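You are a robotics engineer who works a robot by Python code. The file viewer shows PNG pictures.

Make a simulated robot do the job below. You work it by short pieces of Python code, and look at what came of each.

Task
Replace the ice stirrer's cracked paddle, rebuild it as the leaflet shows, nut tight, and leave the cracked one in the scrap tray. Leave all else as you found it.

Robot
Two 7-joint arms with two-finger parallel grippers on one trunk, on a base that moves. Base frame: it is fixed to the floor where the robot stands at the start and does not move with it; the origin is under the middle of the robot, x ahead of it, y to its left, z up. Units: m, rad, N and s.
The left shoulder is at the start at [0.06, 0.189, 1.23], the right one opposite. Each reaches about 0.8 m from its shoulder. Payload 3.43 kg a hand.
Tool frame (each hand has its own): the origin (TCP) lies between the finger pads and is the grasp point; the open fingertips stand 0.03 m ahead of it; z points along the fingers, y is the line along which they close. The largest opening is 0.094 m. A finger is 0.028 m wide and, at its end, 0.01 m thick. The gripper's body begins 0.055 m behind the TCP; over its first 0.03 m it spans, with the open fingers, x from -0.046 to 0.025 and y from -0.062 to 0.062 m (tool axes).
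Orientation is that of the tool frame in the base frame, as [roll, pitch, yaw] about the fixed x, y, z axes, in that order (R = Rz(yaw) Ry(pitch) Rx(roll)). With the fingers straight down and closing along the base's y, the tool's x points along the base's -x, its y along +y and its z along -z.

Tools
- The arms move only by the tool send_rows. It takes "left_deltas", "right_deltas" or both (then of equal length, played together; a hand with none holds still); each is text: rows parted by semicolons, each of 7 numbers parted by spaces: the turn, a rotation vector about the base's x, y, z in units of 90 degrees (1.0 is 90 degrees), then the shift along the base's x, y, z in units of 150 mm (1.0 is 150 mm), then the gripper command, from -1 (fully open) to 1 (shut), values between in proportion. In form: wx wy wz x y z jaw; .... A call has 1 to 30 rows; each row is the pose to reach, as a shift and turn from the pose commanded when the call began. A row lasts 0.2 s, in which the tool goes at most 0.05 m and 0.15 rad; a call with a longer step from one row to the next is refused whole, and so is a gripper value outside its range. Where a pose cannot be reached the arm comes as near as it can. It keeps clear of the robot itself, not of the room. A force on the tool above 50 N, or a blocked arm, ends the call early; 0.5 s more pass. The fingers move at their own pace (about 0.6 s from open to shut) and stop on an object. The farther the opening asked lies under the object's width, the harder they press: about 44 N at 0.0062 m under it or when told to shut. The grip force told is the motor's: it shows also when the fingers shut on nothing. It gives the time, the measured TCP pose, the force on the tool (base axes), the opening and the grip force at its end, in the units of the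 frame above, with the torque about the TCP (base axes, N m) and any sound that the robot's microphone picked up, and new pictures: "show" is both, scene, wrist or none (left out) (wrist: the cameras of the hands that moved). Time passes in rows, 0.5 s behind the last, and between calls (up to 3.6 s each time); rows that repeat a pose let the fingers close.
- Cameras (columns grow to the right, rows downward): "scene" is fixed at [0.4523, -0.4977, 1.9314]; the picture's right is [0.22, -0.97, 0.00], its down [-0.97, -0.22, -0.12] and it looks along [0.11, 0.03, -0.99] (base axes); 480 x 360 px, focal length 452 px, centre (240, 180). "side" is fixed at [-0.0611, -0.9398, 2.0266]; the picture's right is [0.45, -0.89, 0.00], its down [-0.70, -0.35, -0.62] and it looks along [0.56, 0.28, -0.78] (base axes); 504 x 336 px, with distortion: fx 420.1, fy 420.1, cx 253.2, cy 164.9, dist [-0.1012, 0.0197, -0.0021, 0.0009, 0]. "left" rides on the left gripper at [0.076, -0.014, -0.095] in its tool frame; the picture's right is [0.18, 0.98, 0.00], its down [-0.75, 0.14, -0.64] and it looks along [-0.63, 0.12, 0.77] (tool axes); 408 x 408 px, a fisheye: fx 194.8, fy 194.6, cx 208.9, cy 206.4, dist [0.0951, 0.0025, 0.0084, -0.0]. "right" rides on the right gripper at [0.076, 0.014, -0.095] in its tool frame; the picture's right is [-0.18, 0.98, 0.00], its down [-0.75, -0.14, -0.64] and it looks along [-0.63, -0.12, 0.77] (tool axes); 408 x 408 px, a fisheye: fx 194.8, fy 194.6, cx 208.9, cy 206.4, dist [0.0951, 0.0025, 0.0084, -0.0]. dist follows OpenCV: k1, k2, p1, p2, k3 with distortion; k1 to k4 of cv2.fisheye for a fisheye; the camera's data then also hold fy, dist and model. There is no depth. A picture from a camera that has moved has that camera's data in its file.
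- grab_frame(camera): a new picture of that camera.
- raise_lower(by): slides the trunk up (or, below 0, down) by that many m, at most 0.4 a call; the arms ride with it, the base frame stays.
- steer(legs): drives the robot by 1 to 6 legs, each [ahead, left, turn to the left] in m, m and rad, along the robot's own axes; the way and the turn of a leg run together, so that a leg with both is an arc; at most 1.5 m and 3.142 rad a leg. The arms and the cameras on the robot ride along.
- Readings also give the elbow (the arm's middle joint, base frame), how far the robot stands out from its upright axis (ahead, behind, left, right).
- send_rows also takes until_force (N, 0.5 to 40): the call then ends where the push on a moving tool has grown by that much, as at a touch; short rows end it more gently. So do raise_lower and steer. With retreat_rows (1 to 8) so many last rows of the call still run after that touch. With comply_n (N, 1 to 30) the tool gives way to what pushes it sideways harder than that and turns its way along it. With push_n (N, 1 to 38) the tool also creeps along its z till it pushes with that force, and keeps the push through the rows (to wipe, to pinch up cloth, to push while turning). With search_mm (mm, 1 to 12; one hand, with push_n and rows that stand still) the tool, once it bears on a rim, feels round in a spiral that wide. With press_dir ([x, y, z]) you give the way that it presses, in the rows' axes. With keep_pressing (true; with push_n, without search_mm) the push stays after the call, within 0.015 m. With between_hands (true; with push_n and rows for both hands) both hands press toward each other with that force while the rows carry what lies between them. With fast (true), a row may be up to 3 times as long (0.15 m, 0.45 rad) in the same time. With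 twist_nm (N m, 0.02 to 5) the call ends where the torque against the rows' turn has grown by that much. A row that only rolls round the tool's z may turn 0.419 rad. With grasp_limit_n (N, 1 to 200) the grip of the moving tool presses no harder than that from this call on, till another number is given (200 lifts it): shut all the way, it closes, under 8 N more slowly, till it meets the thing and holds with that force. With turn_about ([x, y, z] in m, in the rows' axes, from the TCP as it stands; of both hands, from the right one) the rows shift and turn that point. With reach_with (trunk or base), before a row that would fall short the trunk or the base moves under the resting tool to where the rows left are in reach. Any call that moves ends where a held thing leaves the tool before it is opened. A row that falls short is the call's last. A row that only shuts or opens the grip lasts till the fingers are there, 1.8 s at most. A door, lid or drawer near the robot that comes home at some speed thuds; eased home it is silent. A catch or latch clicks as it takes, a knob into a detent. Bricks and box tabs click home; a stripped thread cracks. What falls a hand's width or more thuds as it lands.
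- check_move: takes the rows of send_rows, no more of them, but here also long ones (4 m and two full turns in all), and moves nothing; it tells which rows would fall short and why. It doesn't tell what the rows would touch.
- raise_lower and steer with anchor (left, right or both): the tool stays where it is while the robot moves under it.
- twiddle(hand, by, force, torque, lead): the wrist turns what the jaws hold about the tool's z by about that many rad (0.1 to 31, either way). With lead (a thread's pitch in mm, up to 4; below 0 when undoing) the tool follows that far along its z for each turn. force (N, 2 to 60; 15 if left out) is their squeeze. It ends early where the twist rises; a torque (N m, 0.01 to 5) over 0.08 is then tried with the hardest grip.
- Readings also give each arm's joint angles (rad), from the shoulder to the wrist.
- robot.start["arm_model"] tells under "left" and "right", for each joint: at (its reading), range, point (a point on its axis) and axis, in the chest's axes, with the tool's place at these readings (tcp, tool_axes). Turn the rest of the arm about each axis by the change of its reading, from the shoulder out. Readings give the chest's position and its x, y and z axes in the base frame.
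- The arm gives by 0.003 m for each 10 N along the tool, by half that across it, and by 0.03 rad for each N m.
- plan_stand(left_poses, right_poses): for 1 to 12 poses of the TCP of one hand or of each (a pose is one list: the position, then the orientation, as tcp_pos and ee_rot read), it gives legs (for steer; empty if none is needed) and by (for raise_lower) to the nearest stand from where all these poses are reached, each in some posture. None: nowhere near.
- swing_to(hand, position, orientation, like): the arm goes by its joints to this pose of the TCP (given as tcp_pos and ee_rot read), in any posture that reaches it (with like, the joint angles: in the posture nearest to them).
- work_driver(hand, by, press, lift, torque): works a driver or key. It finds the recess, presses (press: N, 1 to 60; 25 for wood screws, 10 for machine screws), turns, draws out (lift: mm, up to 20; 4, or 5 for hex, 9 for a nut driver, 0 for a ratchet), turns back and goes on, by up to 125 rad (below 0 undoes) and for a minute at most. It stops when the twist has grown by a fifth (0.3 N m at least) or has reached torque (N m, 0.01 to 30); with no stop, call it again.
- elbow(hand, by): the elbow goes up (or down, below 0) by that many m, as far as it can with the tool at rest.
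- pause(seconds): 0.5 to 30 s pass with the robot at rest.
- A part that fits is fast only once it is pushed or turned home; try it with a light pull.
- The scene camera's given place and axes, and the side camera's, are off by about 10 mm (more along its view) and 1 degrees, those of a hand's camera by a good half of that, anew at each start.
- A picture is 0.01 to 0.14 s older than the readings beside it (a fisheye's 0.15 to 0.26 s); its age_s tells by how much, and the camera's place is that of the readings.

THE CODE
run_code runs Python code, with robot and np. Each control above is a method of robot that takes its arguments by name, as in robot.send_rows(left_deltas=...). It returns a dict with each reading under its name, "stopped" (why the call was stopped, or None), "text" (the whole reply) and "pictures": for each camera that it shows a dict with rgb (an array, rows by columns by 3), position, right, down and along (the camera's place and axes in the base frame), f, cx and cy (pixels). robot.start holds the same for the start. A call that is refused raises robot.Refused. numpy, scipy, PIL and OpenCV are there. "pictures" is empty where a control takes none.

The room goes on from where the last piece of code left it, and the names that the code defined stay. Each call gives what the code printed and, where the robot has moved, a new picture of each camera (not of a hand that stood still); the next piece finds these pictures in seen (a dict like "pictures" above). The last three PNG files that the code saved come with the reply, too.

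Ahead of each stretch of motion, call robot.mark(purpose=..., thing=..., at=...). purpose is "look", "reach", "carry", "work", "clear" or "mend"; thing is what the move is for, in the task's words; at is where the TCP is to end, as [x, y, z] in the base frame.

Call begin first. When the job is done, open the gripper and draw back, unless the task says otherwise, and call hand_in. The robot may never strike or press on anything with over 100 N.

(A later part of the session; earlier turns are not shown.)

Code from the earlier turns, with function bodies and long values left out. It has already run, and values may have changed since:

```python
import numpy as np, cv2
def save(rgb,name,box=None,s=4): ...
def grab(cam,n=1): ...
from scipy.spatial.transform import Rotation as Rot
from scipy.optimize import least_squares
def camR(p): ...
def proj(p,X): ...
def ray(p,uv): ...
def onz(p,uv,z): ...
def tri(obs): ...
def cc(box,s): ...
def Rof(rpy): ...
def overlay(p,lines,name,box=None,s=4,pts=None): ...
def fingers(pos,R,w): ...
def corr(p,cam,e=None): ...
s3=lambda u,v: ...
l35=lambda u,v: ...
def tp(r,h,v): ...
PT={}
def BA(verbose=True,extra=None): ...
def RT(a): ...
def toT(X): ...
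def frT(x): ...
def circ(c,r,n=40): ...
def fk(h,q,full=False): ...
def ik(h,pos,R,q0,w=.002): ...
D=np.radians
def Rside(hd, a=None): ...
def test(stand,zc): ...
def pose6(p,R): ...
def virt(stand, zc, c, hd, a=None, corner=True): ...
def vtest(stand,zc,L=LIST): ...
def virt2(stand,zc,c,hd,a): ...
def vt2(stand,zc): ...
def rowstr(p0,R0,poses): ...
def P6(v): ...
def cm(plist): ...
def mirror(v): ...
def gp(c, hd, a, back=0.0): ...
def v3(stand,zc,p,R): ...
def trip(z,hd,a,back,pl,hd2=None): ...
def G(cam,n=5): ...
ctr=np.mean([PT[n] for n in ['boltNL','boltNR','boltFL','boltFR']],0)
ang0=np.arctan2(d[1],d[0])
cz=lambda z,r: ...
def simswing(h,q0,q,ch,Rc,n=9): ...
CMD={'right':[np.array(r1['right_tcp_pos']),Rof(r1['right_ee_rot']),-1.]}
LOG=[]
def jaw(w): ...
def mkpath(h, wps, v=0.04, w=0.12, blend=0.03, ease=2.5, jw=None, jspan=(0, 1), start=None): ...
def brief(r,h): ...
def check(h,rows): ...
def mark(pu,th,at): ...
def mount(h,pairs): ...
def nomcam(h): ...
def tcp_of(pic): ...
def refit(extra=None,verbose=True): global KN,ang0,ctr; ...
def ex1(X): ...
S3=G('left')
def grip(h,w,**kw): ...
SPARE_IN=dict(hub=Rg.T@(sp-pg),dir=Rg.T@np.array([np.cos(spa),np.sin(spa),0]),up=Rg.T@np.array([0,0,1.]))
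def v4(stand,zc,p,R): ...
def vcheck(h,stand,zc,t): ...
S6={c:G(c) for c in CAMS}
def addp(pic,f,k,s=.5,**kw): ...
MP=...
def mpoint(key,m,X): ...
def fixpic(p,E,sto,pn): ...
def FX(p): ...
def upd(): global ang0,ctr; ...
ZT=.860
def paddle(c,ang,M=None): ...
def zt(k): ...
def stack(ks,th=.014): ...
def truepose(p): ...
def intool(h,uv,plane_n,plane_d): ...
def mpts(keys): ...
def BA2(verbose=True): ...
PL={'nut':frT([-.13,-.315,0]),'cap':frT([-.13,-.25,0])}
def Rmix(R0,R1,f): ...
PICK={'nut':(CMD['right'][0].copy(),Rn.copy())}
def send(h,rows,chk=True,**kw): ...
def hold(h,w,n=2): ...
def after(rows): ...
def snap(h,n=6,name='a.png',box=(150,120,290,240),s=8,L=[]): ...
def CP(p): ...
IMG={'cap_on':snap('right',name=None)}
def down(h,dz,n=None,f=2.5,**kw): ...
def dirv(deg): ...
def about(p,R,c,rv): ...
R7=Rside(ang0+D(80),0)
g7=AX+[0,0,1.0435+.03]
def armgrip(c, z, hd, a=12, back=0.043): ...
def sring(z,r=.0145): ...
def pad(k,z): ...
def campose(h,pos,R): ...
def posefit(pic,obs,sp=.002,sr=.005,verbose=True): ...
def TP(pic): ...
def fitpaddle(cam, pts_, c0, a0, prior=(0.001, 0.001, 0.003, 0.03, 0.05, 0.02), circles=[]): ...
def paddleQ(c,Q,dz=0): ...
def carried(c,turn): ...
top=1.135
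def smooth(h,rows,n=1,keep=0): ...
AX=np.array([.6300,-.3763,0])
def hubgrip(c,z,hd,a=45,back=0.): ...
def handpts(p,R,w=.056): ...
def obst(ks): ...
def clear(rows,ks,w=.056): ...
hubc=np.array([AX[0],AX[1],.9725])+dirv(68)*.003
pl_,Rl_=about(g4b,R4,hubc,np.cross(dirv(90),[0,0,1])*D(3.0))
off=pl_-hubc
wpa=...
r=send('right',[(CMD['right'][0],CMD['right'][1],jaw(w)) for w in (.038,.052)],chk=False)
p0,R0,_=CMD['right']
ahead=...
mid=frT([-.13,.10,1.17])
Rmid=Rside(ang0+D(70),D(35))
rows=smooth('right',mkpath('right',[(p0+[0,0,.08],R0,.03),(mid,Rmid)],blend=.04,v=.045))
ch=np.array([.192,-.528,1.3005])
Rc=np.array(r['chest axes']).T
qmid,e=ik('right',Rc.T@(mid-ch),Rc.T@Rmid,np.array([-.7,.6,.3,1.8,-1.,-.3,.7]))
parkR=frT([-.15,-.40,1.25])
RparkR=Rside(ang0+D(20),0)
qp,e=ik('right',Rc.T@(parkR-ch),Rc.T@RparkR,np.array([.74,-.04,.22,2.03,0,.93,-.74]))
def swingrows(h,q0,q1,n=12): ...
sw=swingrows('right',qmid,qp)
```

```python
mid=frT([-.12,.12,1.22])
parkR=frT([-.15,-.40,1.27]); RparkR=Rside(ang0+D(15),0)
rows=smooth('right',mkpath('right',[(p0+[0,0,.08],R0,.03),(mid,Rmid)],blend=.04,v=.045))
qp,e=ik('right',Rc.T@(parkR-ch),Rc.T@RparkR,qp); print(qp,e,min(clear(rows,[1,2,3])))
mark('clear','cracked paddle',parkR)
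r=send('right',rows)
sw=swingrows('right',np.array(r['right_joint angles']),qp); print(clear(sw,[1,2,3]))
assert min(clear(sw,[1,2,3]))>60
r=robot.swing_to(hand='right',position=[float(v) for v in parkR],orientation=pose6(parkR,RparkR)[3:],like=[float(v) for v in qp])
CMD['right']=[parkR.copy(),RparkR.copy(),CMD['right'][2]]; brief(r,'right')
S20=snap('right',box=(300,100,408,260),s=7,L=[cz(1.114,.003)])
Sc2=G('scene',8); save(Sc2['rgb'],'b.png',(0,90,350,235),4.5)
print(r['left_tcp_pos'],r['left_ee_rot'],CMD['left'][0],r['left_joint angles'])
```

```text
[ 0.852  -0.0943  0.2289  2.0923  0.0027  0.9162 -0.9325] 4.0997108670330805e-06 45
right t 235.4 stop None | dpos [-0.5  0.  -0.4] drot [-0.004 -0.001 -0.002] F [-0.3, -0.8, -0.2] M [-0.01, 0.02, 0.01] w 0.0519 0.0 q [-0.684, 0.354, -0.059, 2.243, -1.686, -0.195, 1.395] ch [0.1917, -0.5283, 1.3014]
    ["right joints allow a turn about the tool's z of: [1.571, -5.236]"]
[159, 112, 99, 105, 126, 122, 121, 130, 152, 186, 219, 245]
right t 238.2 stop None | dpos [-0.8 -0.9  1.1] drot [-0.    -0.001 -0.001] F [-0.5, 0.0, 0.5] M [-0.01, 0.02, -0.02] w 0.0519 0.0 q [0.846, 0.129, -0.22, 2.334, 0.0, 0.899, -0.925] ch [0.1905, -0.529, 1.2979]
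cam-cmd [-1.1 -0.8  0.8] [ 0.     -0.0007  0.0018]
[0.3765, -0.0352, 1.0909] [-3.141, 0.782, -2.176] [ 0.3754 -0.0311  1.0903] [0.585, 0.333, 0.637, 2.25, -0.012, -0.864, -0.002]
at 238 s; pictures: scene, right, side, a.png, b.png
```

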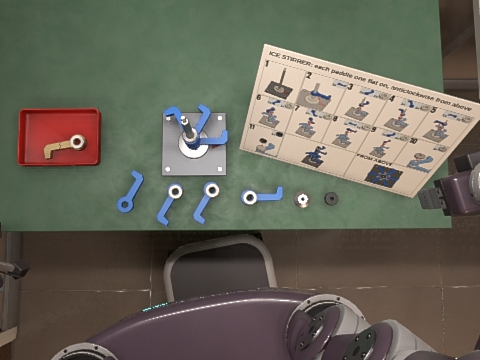

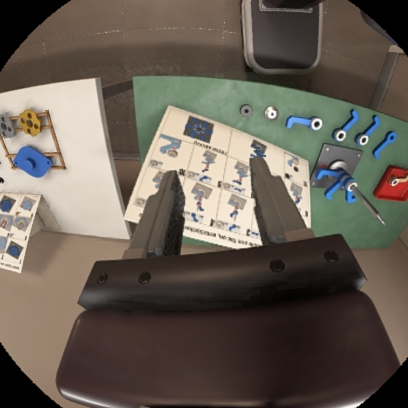

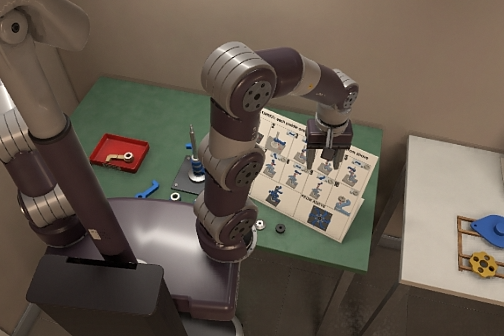

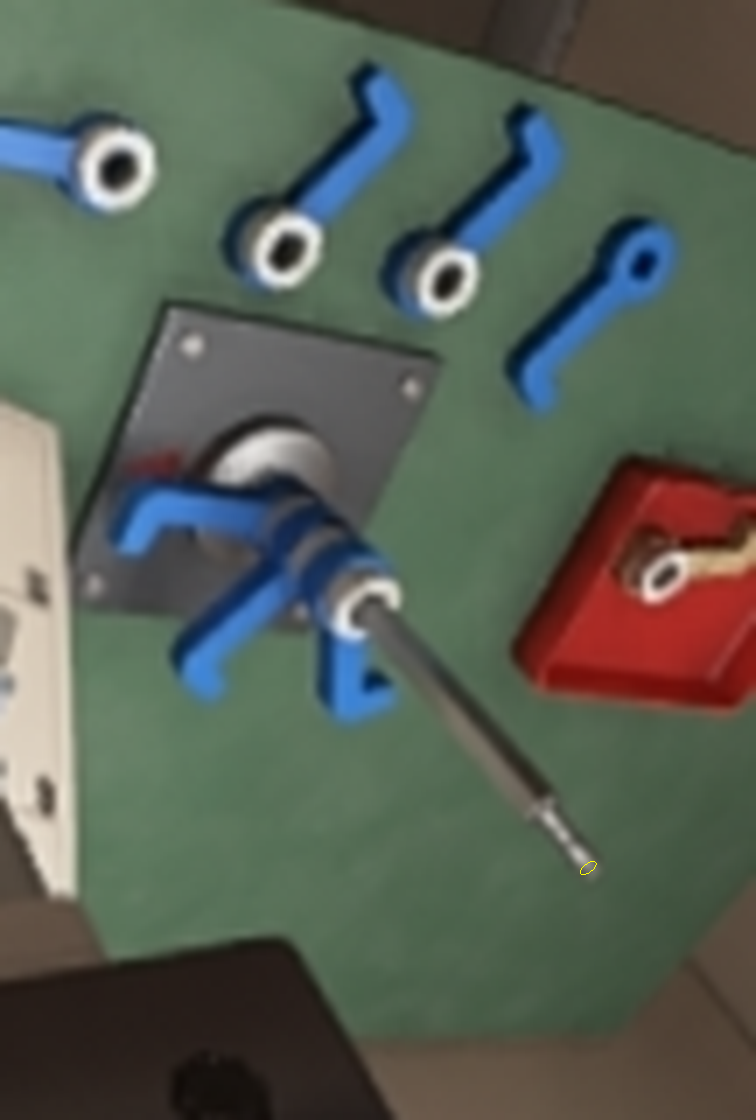

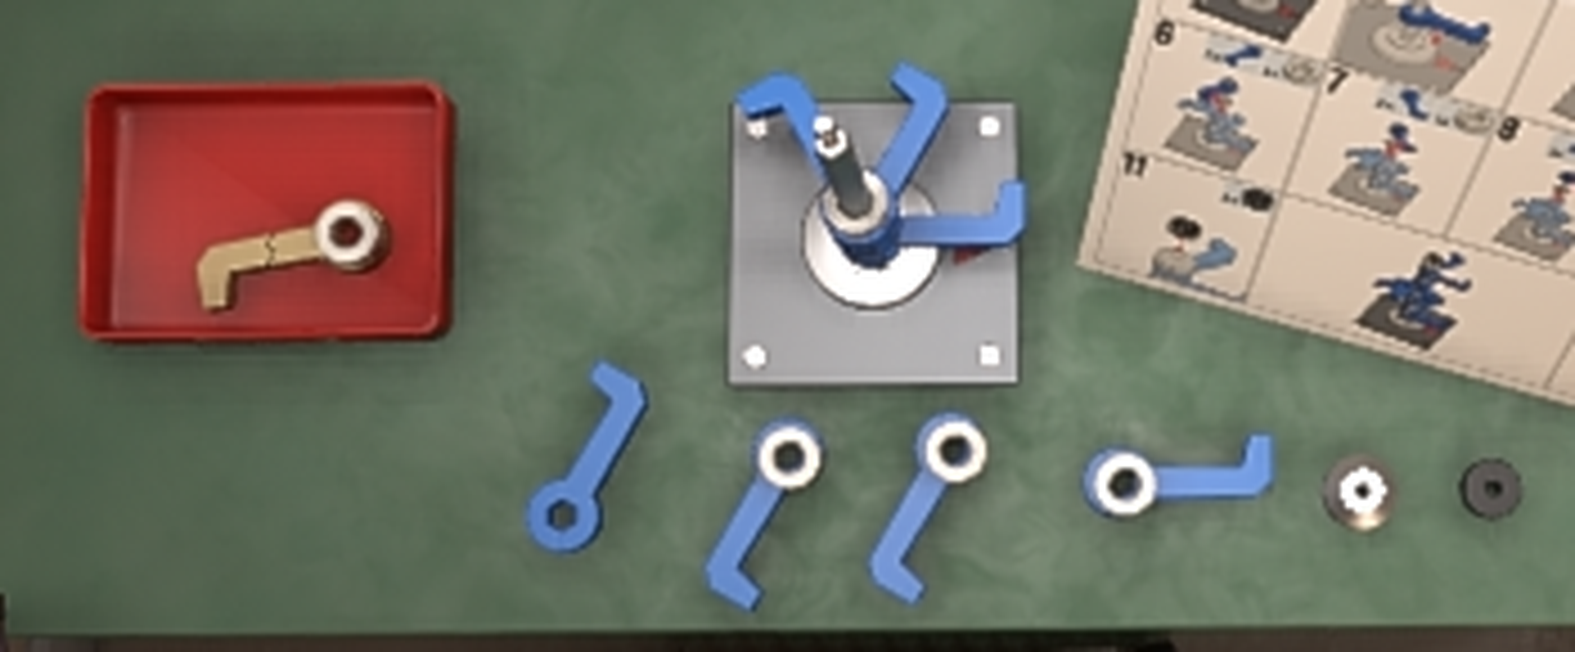

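```python
LP=np.array([l[3]['left_tcp_pos'] for l in LOG if l[0]=='right']); LRm=Rot.from_matrix([Rof(l[3]['left_ee_rot']) for l in LOG if l[0]=='right'])
print(len(LP),LP.mean(0),LP.std(0),LP[-8:].mean(0))
S21=G('left',8); S21['stand']=2; print(tcp_of(S21)[0],tcp_of(S6['left'])[0])
CMD['left']=[(LP.mean(0)*2+tcp_of(S21)[0]+tcp_of(S6['left'])[0])/4,LRm.mean().as_matrix(),CMD['left'][2]]; print(CMD['left'])
print('right mean dpos',np.mean([np.array(l[3]['right_tcp_pos'])-l[1] for l in LOG if l[0]=='right'][4:],0))
def toolcam(pic):
    o=campose(pic['cam'],np.zeros(3),np.eye(3)); o['rgb']=pic['rgb']; return o
Qs=np.stack([SPARE_IN['dir'],np.cross(SPARE_IN['up'],SPARE_IN['dir']),SPARE_IN['up']],1); cs_=SPARE_IN['hub']
overlay(toolcam(S21),paddleQ(cs_,Qs)+[(x,'cyan') for x in paddleQ(cs_,Qs,-.014)]+fingers(np.zeros(3),np.eye(3),.0343),'a.png',(160,135,270,215),12)
overlay(toolcam(S3),paddleQ(cs_,Qs)+[(x,'cyan') for x in paddleQ(cs_,Qs,-.014)]+fingers(np.zeros(3),np.eye(3),.055),'b.png',(160,135,270,215),12)
```

```text
31 [ 0.3769 -0.0336  1.0904] [0.0004 0.0005 0.0007] [ 0.3768 -0.0335  1.0899]
[ 0.3767 -0.0336  1.0907] [ 0.3754 -0.0311  1.0903]
[array([ 0.3765, -0.033 ,  1.0904]), array([[-0.4038, -0.822 ,  0.4016],
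       [-0.5829,  0.5696,  0.5795],
       [-0.7051, -0.0001, -0.7091]]), np.float64(0.574468085106383)]
right mean dpos [-0.0012 -0.0016  0.0002]
at 238 s; pictures: a.png, b.png
```

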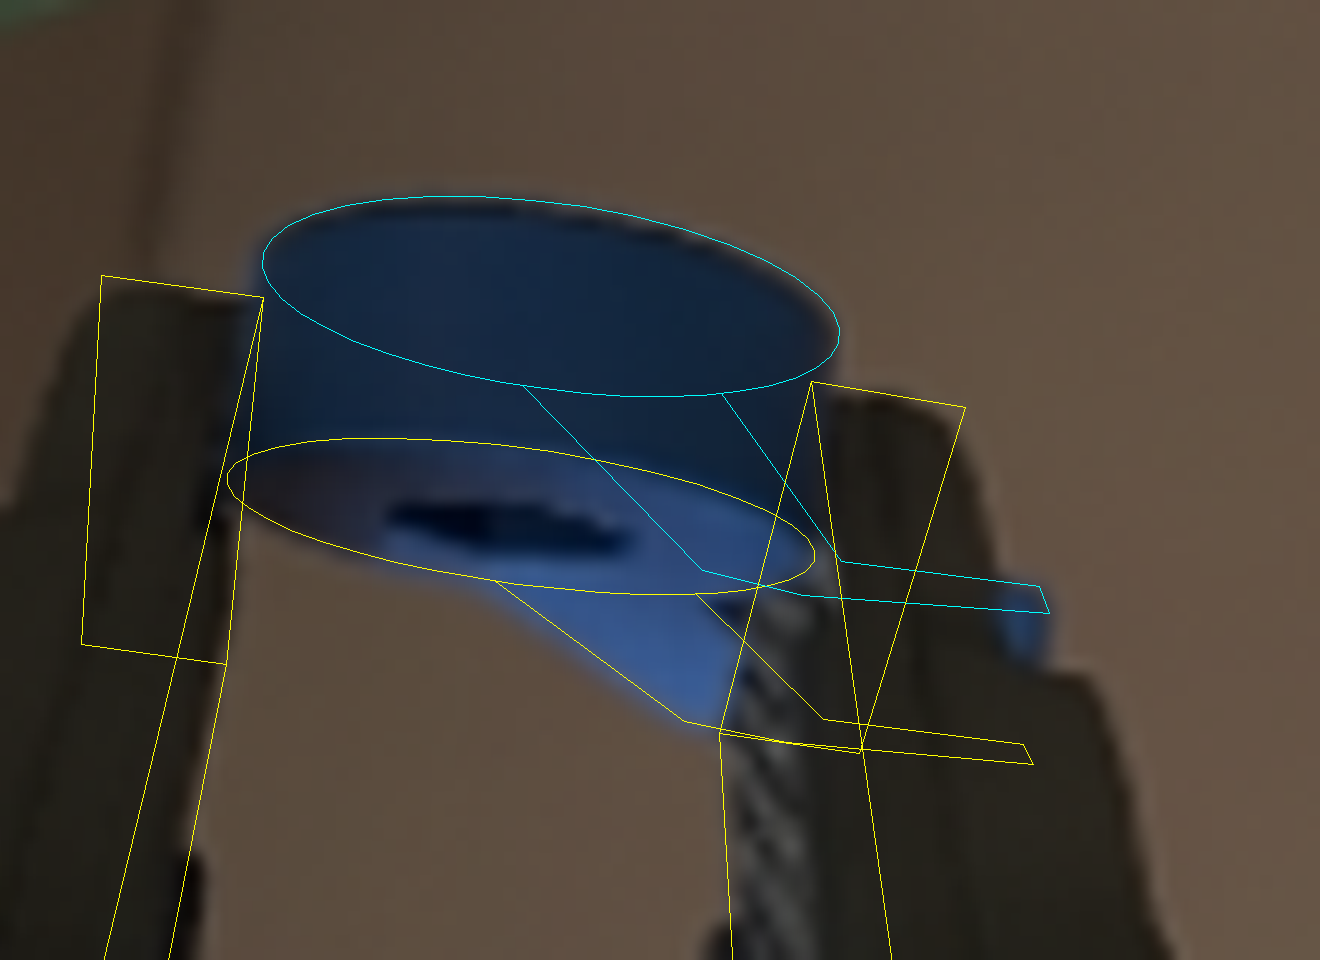

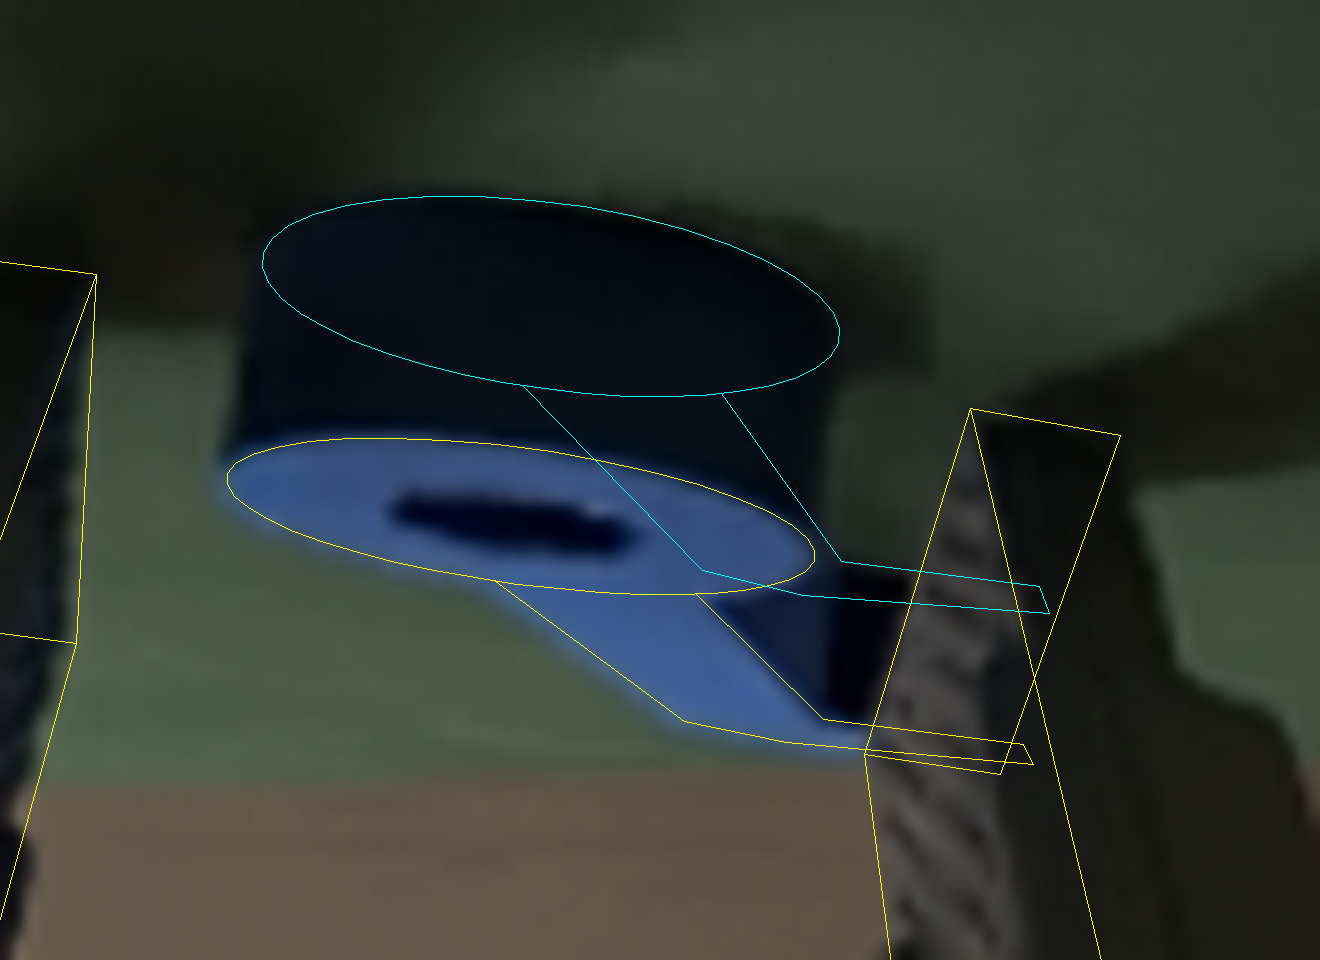

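```python
cs_=SPARE_IN['hub']*[1,0,1]
def partpose(cin,Qin,c,ang):
    R=RT(ang)@Qin.T; return np.array(c)-R@cin,R
u_,s_,vt_=np.linalg.svd(Qs); Qs=u_@vt_
SH=np.array([PT['stud'][0]+ctr[0],PT['stud'][1]+ctr[1],0])/2; print(SH)
hov,Rh=partpose(cs_,Qs,SH+[0,0,1.114+.016+.014],ang0+D(90)+.004)
print(toT(hov),np.degrees(np.arctan2(Rh[1,2],Rh[0,2])-ang0))
p0,R0,_=CMD['left']
rows=smooth('left',mkpath('left',[(frT([-.11,.2,1.15]),Rmix(R0,Rh,.4)),(hov+[0,0,.022]+dirv(120)*.04,Rh),(hov,Rh,.02)],blend=[.1,.02])); print(len(rows),clear(rows,[1,2,3],.036))
print(check('left',rows[1::2]+[rows[-1]]+[(hov-[0,0,.165],Rh,0)]))
mark('carry','new paddle',hov-[0,0,.163])
r=send('left',rows)
def shaftlines(c=None):
    c=SH if c is None else c
    L=[circ(c+[0,0,1.114],.003),circ(c+[0,0,1.088],.004),circ(c+[0,0,1.084],.0075)]
    for k in range(6): L.append(np.array([c+.0075*dirv(60*k)+[0,0,z] for z in np.linspace(.97,1.084,8)]))
    return [(x,'red') for x in L]
def held(h,cin,Qin):
    p,R=CMD[h][:2]; c=p+R@cin; Q=R@Qin; return paddleQ(c,Q)+[(x,'cyan') for x in paddleQ(c,Q,-.014)]
H1=snap('left',8,box=(160,50,270,215),s=7,L=shaftlines()+held('left',cs_,Qs))
Sc=G('scene',8); overlay(FX(Sc),held('left',cs_,Qs)[:2]+shaftlines()[:1],'b.png',(130,85,220,150),12)
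Rr_=snap('right',8,name='c.png',box=(330,170,408,270),s=10,L=held('left',cs_,Qs)[:2]+shaftlines()[:1])
```

```text
[ 0.629  -0.3773  0.    ]
[-0.0043 -0.0107  1.1633] 67.12822487543248
15 [335, 313, 282, 246, 211, 177, 144, 115, 94, 82, 56, 42, 32, 28, 28]
True
left t 242.1 stop None | dpos [ 0.  -2.3 -0.3] drot [ 0.001 -0.002 -0.001] F [-0.1, 0.6, -0.2] M [0.0, -0.01, -0.01] w 0.0343 35.2 q [-0.833, 0.841, -0.007, 1.566, 2.292, -1.155, -0.791] ch [0.1934, -0.5315, 1.2985]
    ["left joints allow a turn about the tool's z of: [2.094, -3.84]"]
cam-cmd [-1.3  0.2  0.6] [ 0.001  -0.0007 -0.0018]
cam-cmd [ 0.1 -1.4 -0.3] [-0.0021  0.0029 -0.001 ]
at 242 s; pictures: scene, left, side, a.png, b.png, c.png
```

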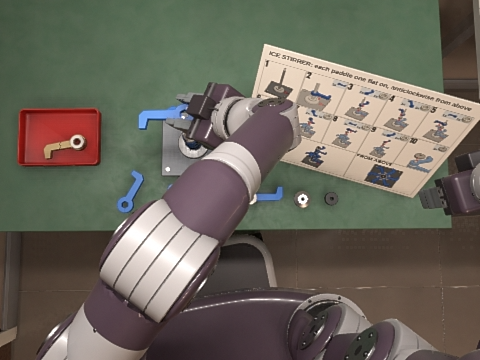

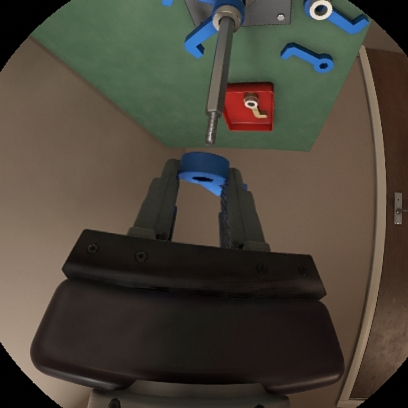

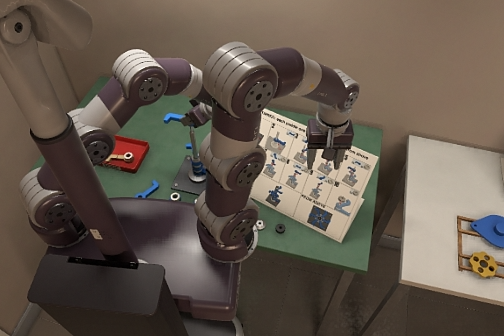

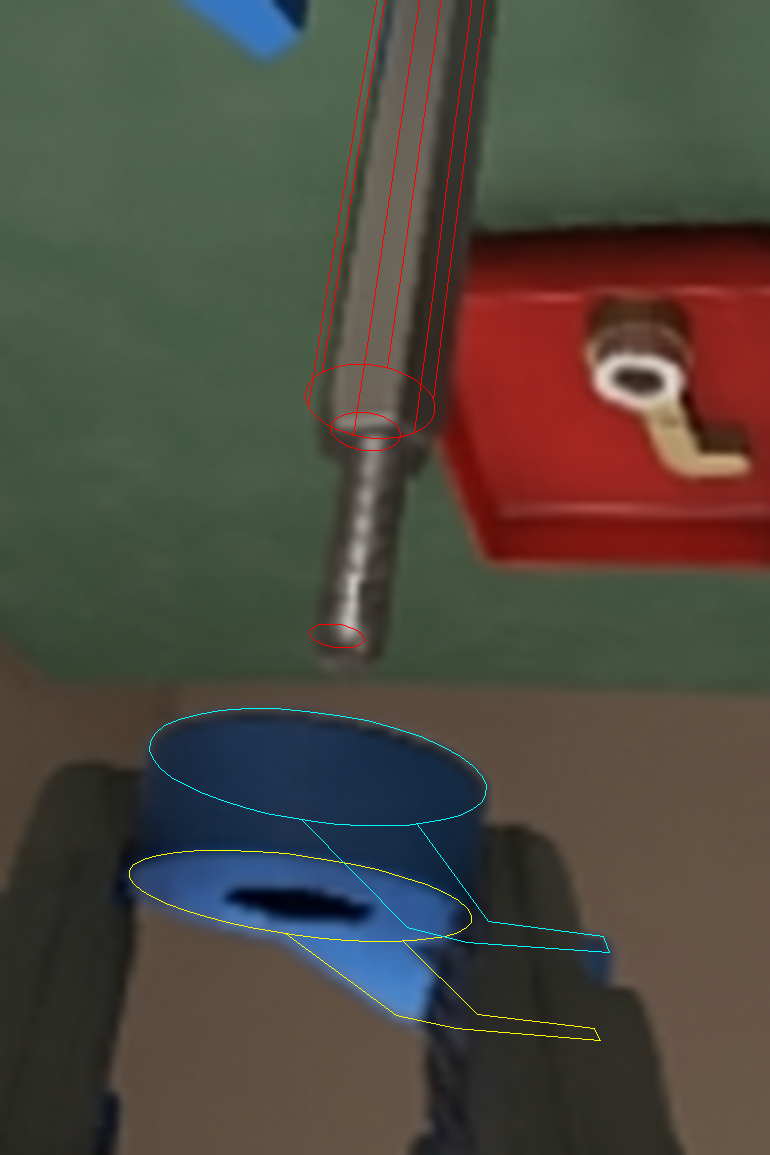

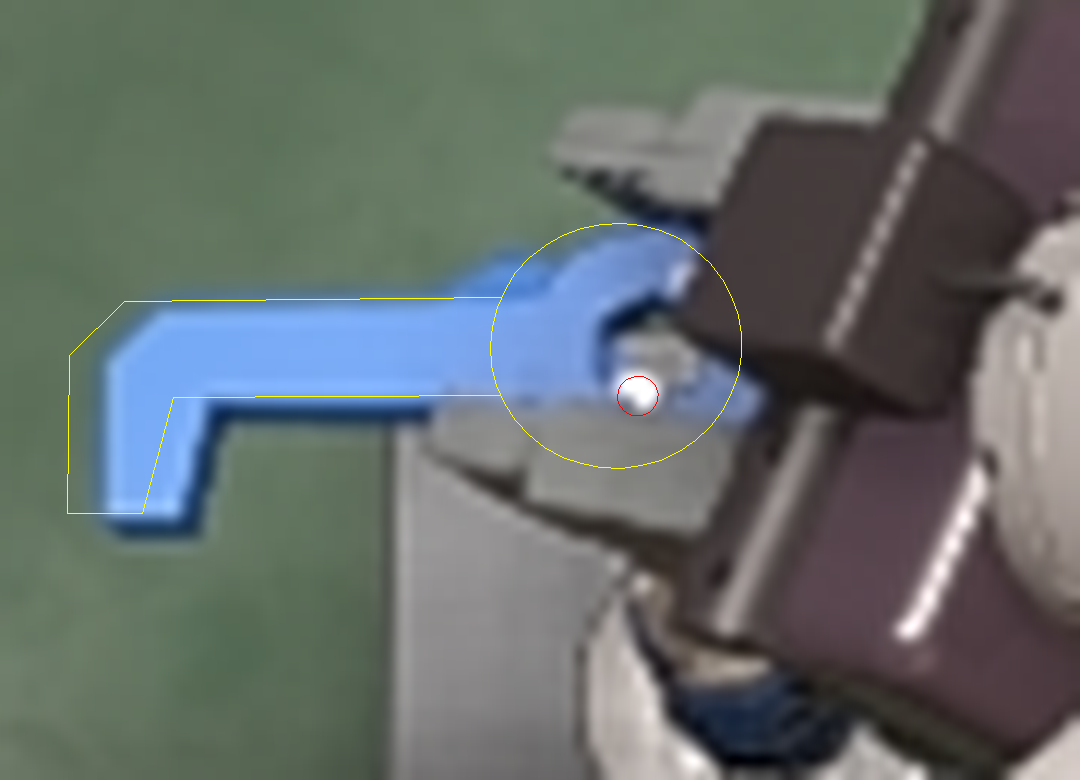

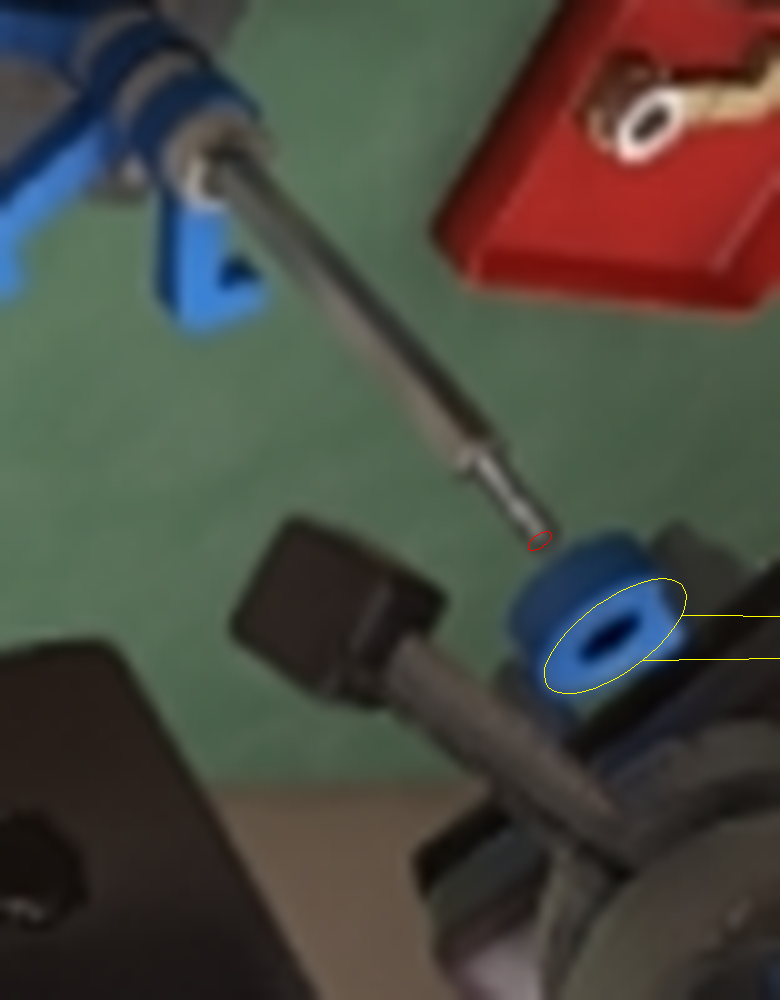

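```python
q_=cc((130,85),12); r_=cc((160,50),7)
def hoverfit(h,cin,Qin,scene_obs,stud_uv,extra=None,prior_in=.0015):
    p0,R0=CMD[h][:2]; cam=FX(Sc); fw=R0[:,2]*[1,1,0]; fw=fw/np.linalg.norm(fw)
    def st_(x):
        R=Rot.from_rotvec([0,0,x[3]]).as_matrix()@R0; p=p0+x[:3]; return p,R,p+R@cin+fw*x[4],R@Qin
    def f(x):
        p,R,c,Q=st_(x); r=[]
        for n,uv in scene_obs:
            v=np.array([MP[n+'x'],MP[n+'y'],0]) if isinstance(n,str) else np.array(n); r+=list((proj(cam,c+Q@v)[0]-uv)/.35)
        if stud_uv is not None: r+=list((proj(campose(h,p,R),SH+[0,0,1.114])[0]-stud_uv)/.6)
        if extra: r+=list(extra(p,R,c,Q))
        return np.r_[r,x[:2]/.005,x[2]/.002,x[3]/.03,x[4]/prior_in]
    s=least_squares(f,np.zeros(5),x_scale=.01); p,R,c,Q=st_(s.x)
    print('hand',np.round(s.x[:3]*1000,1),'yaw deg %.1f'%np.degrees(s.x[3]),'inhand %.1f'%(s.x[4]*1000),'part-axis mm',np.round((c-SH)[:2]*1000,1),'z %.4f'%c[2],'res',np.round(s.fun[:-5],1))
    return c,Q,s.x
c,Q,x=hoverfit('left',cs_,Qs,[('A',q_(212,401)),('B',q_(182,520)),('C',q_(106,520)),('D',q_(106,362)),('E',q_(160,310)),((.0165,-.007,0),q_(541,303))],r_(347,660))
overlay(FX(Sc),paddleQ(c,Q)+shaftlines()[:1],'b.png',(130,85,220,150),12)
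print(proj(FX(Sc),SH+[0,0,1.114]),q_(638,396))
```

```text
hand [ 0.9 -4.9 -0.6] yaw deg 0.4 inhand -0.3 part-axis mm [ 0.8 -5.2] z 1.1434 res [-0.1  0.6 -0.1 -0.2  0.2 -0.   0.3  0.1  0.4 -0.5 -0.7 -0.1 -0.1 -0.1]
[[183.159  118.0119]] (183.16666666666666, 118.0)
at 242 s; pictures: b.png
```

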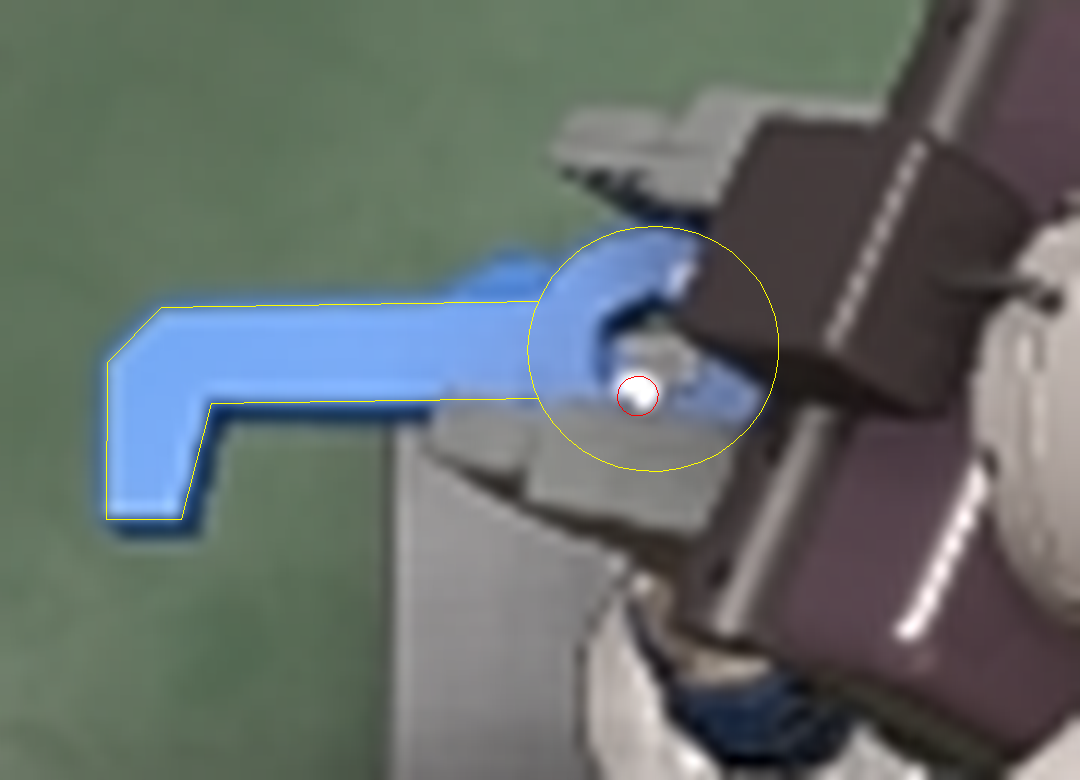

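```python
p1=hov+[-.0008,.0052,0]
pin=p1-[0,0,.031]
rows=mkpath('left',[(p1-[0,0,.009],Rh),(pin,Rh)],v=.005,blend=.002,ease=1)
r=send('left',rows,until_force=3)
H2=snap('left',8,box=(160,50,270,215),s=7,L=shaftlines(SH+[-.0008,.0052,0]))
Sc=G('scene',8); overlay(FX(Sc),paddleQ(SH+[0,0,1.1125],Q)+shaftlines()[:1],'b.png',(130,85,220,150),12)
```

```text
left t 244.0 stop None | dpos [ 0.4 -1.5  0.2] drot [ 0.001 -0.001  0.001] F [0.5, 0.4, -0.6] M [-0.01, 0.01, 0.03] w 0.0343 35.4 q [-0.824, 0.888, 0.023, 1.557, 2.262, -1.108, -0.738] ch [0.1934, -0.5314, 1.2985]
    ["left joints allow a turn about the tool's z of: [2.269, -3.665]"]
cam-cmd [-0.5 -0.4  0.4] [ 0.001  -0.0005 -0.0001]
at 244 s; pictures: scene, left, side, a.png, b.png
```

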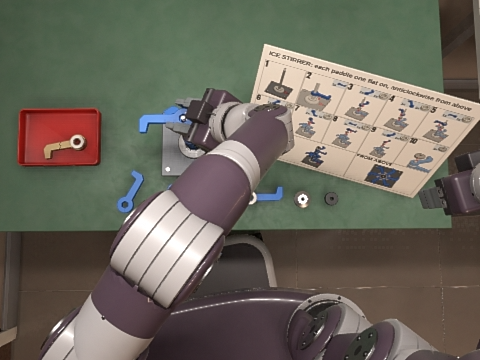

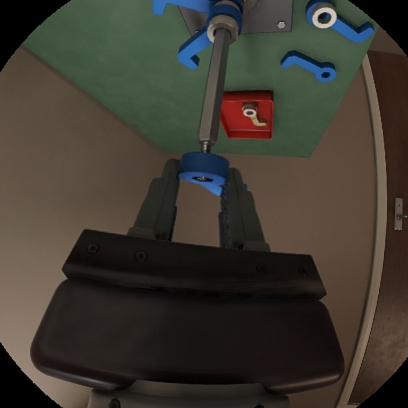

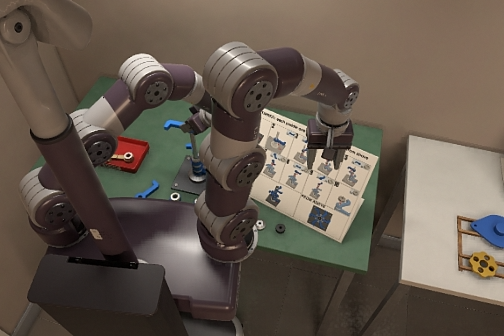

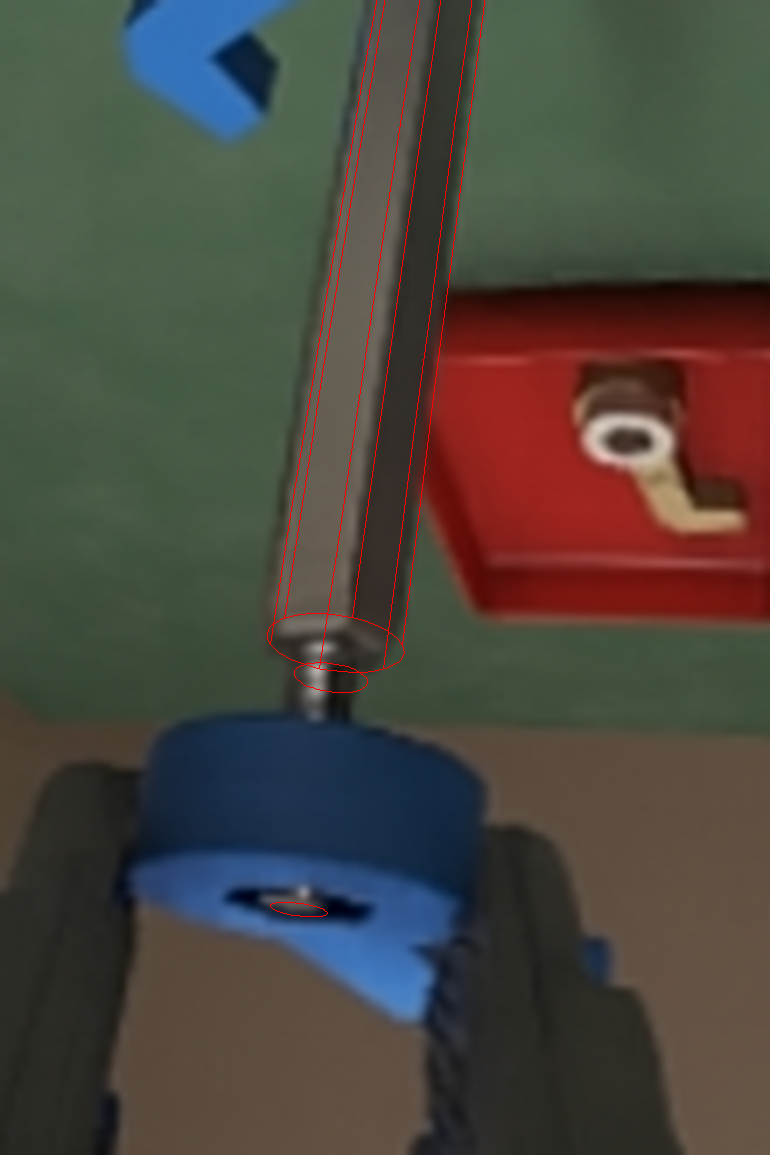

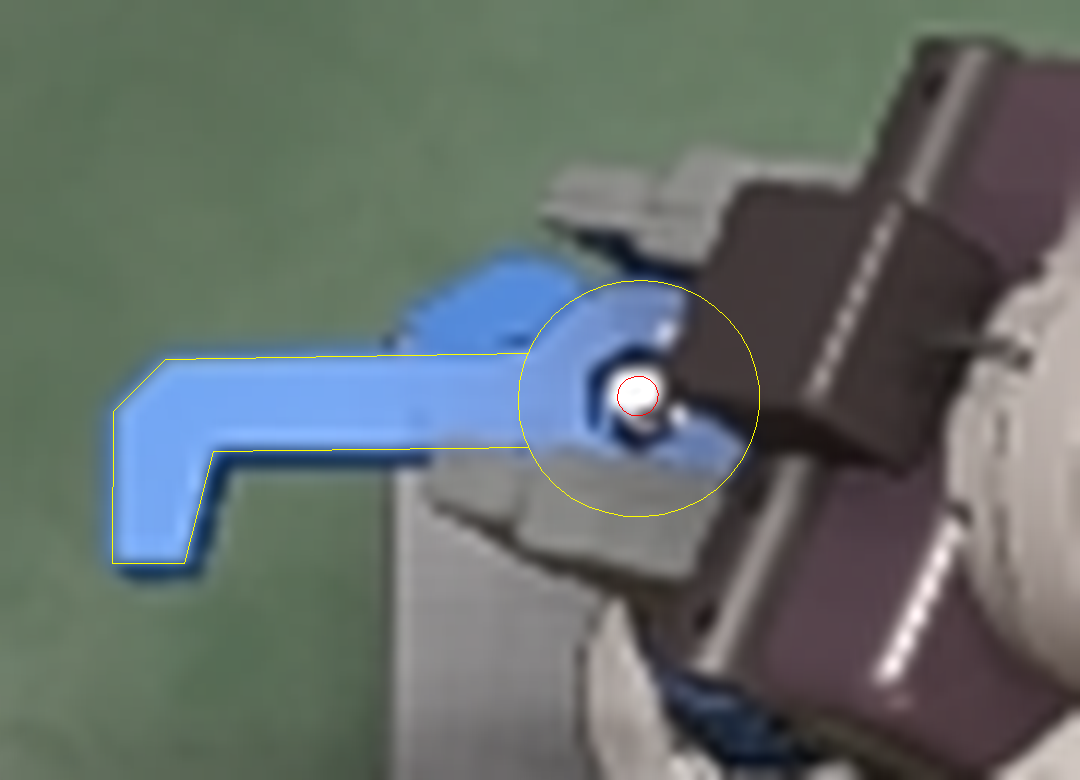

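```python
import inspect
Sc=G('scene',8); Sd=G('side',8)
save(Sc['rgb'],'a.png',s=2.5)
save(Sd['rgb'],'b.png',s=2.5)
Lp=snap('left',6,'c.png',(0,0,408,408),2.5,held('left',cs_,Qs)+shaftlines())
print(toT(CMD['left'][0]), CMD['left'][0]+CMD['left'][1]@cs_, (CMD['left'][1]@Qs))
```

```text
cam-cmd [-0.5 -0.4  0.4] [ 0.001  -0.0005 -0.0001]
[-0.004  -0.0054  1.1323] [ 0.6282 -0.3721  1.113 ] [[-0.2139 -0.9768  0.    ]
 [ 0.9768 -0.2139  0.    ]
 [ 0.     -0.      1.    ]]
at 244 s; pictures: a.png, b.png, c.png
```

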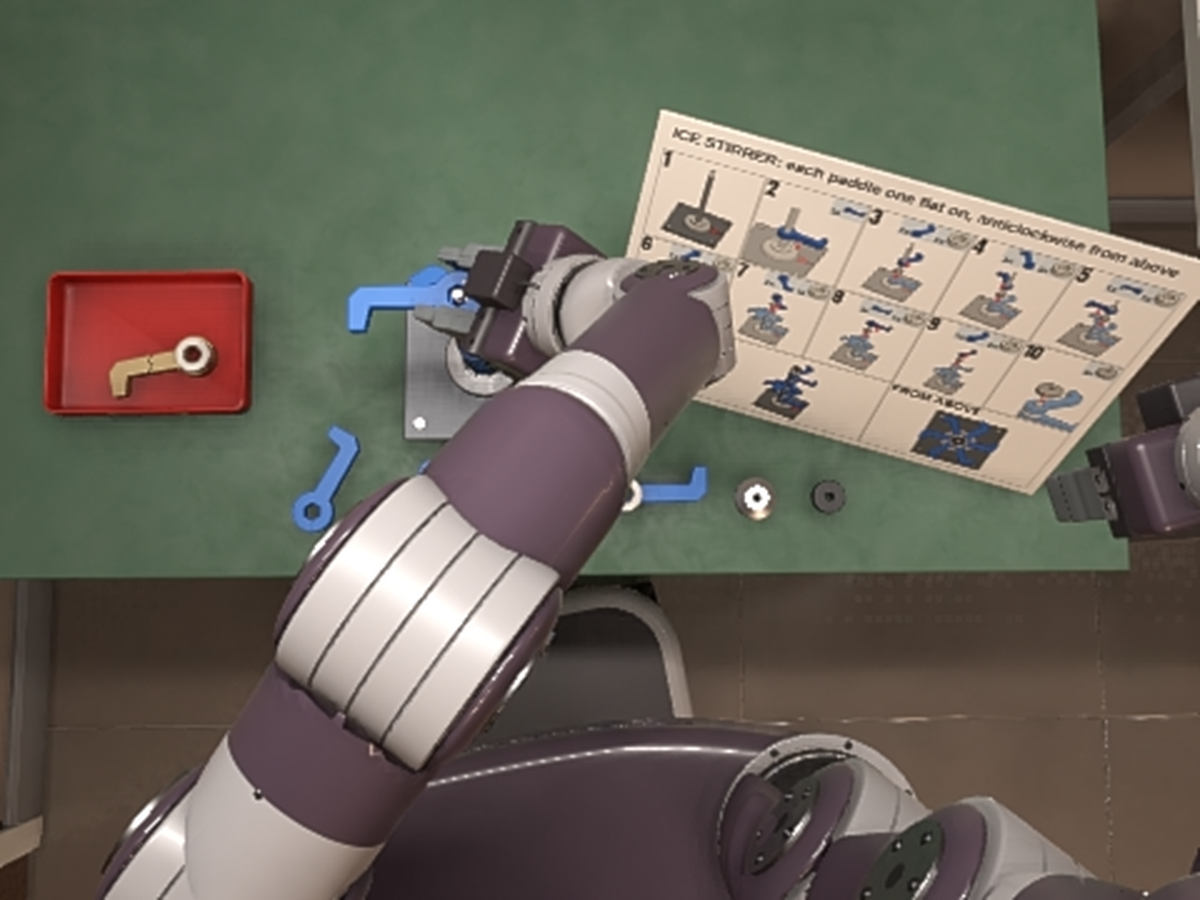

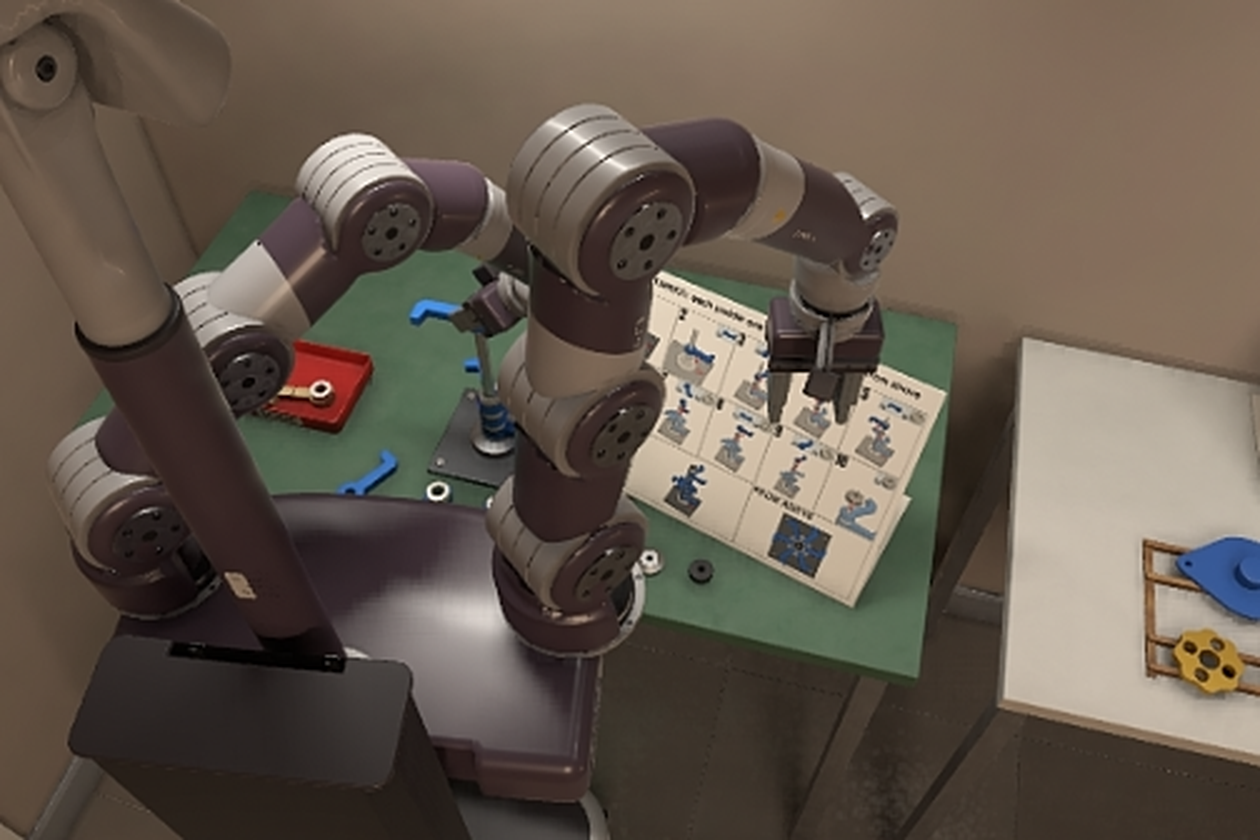

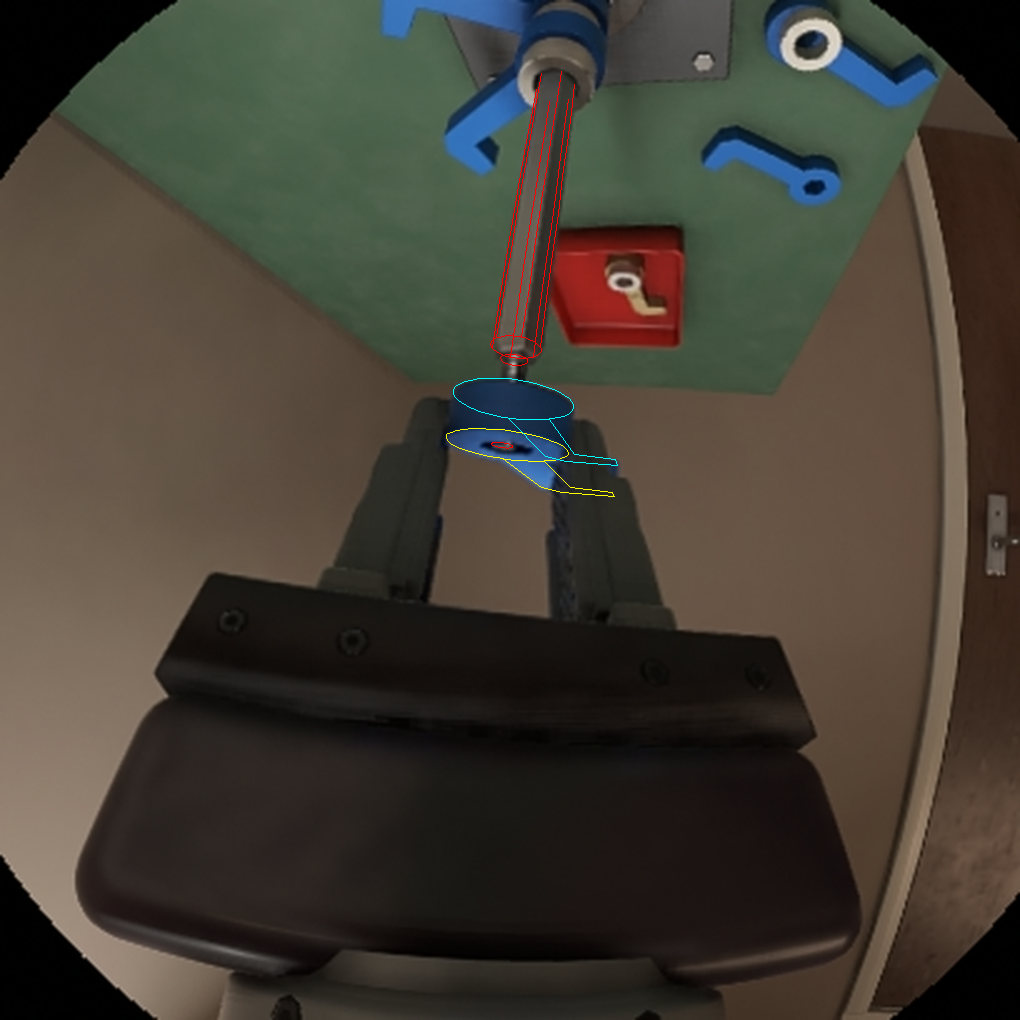

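```python
h='left'; p0,R0,j0=CMD[h]
zs=np.r_[np.arange(.004,.0121,.004),np.arange(.014,.0221,.002),np.arange(.027,.1221,.005),.126,.129]
rows=[(p0+[0,0,-z],R0,j0) for z in zs]; print(len(rows))
print(clear(rows[::3],[1,2,3],.034))
mark('carry','new paddle',rows[-1][0])
r=send(h,rows,until_force=4)
print(r['text'][:900])
Lp=snap('left',6,'c.png',(100,0,320,240),4.5,held('left',cs_,Qs)+shaftlines())
```

```text
30
[16, 16, 16, 15, 15, 15, 15, 13, 13, 13]
left t 249.4 stop stopped in row 24 (left hand): the force on the tool changed by as much as was asked; the commanded pose now lies on the row's line, as far along as the tool got | dpos [-0.9 -1.7 -0.1] drot [ 0.001 -0.002 -0.001] F [1.0, -0.5, -1.0] M [-0.01, -0.01, 0.0] w 0.0343 34.7 q [-0.822, 1.086, 0.089, 1.443, 2.196, -1.014, -0.602] ch [0.1932, -0.5315, 1.2985]
    ["left joints allow a turn about the tool's z of: [2.269, -3.665]", "stopped in row 24 (left hand): the force on the tool changed by as much as was asked; the commanded pose now lies on the row's line, as far along as the tool got"]
STOPPED at [ 0.626  -0.3836  1.0381] off line 0.0006240123156463903
clock: 249.4
left_tcp_pos: [0.6251, -0.3853, 1.038]
left_ee_rot: [-3.136, 0.789, -1.753]
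left_force: [1.0, -0.5, -1.0]
left_moment: [-0.01, -0.01, 0.0]
left_gripper_width: 0.0343
left_finger_force: 34.7
left_joint angles: [-0.822, 1.086, 0.089, 1.443, 2.196, -1.014, -0.602]
left_elbow: [0.4478, -0.4573, 1.4015]
right_tcp_pos: [0.5667, -0.8019, 1.27]
right_ee_rot: [-3.141, -0.001, -2.669]
right_force: [1.0, -0.6, 0.3]
right_moment: [0.03, -0.02, -0.03]
right_gripper_width: 0.0519
right_finger_force: 0.1
right_joint angles: [0.845, 0.127, -0.222, 2.335, -0.002, 0.899, -0.922]
right_elbow: [0.3563, -0.7011, 1.6171]
left joints allow a turn about the tool's z of: [2.269, -3.665]
trunk travel left (down, up): [-0.87, 0.12]
robot x, y, heading: [0.1904, -0.5299, 0.39]
stands out: [0.498, 0.257, 0.28, 0.449]
chest position: [0.1932, -0.5315, 1.2985]
chest axes: [[0.9232, 0.3842, -0.0009], [-0.3
cam-cmd [0.1 0.7 0.1] [ 0.0009 -0.0015 -0.0008]
at 249 s; pictures: scene, left, side, c.png
```

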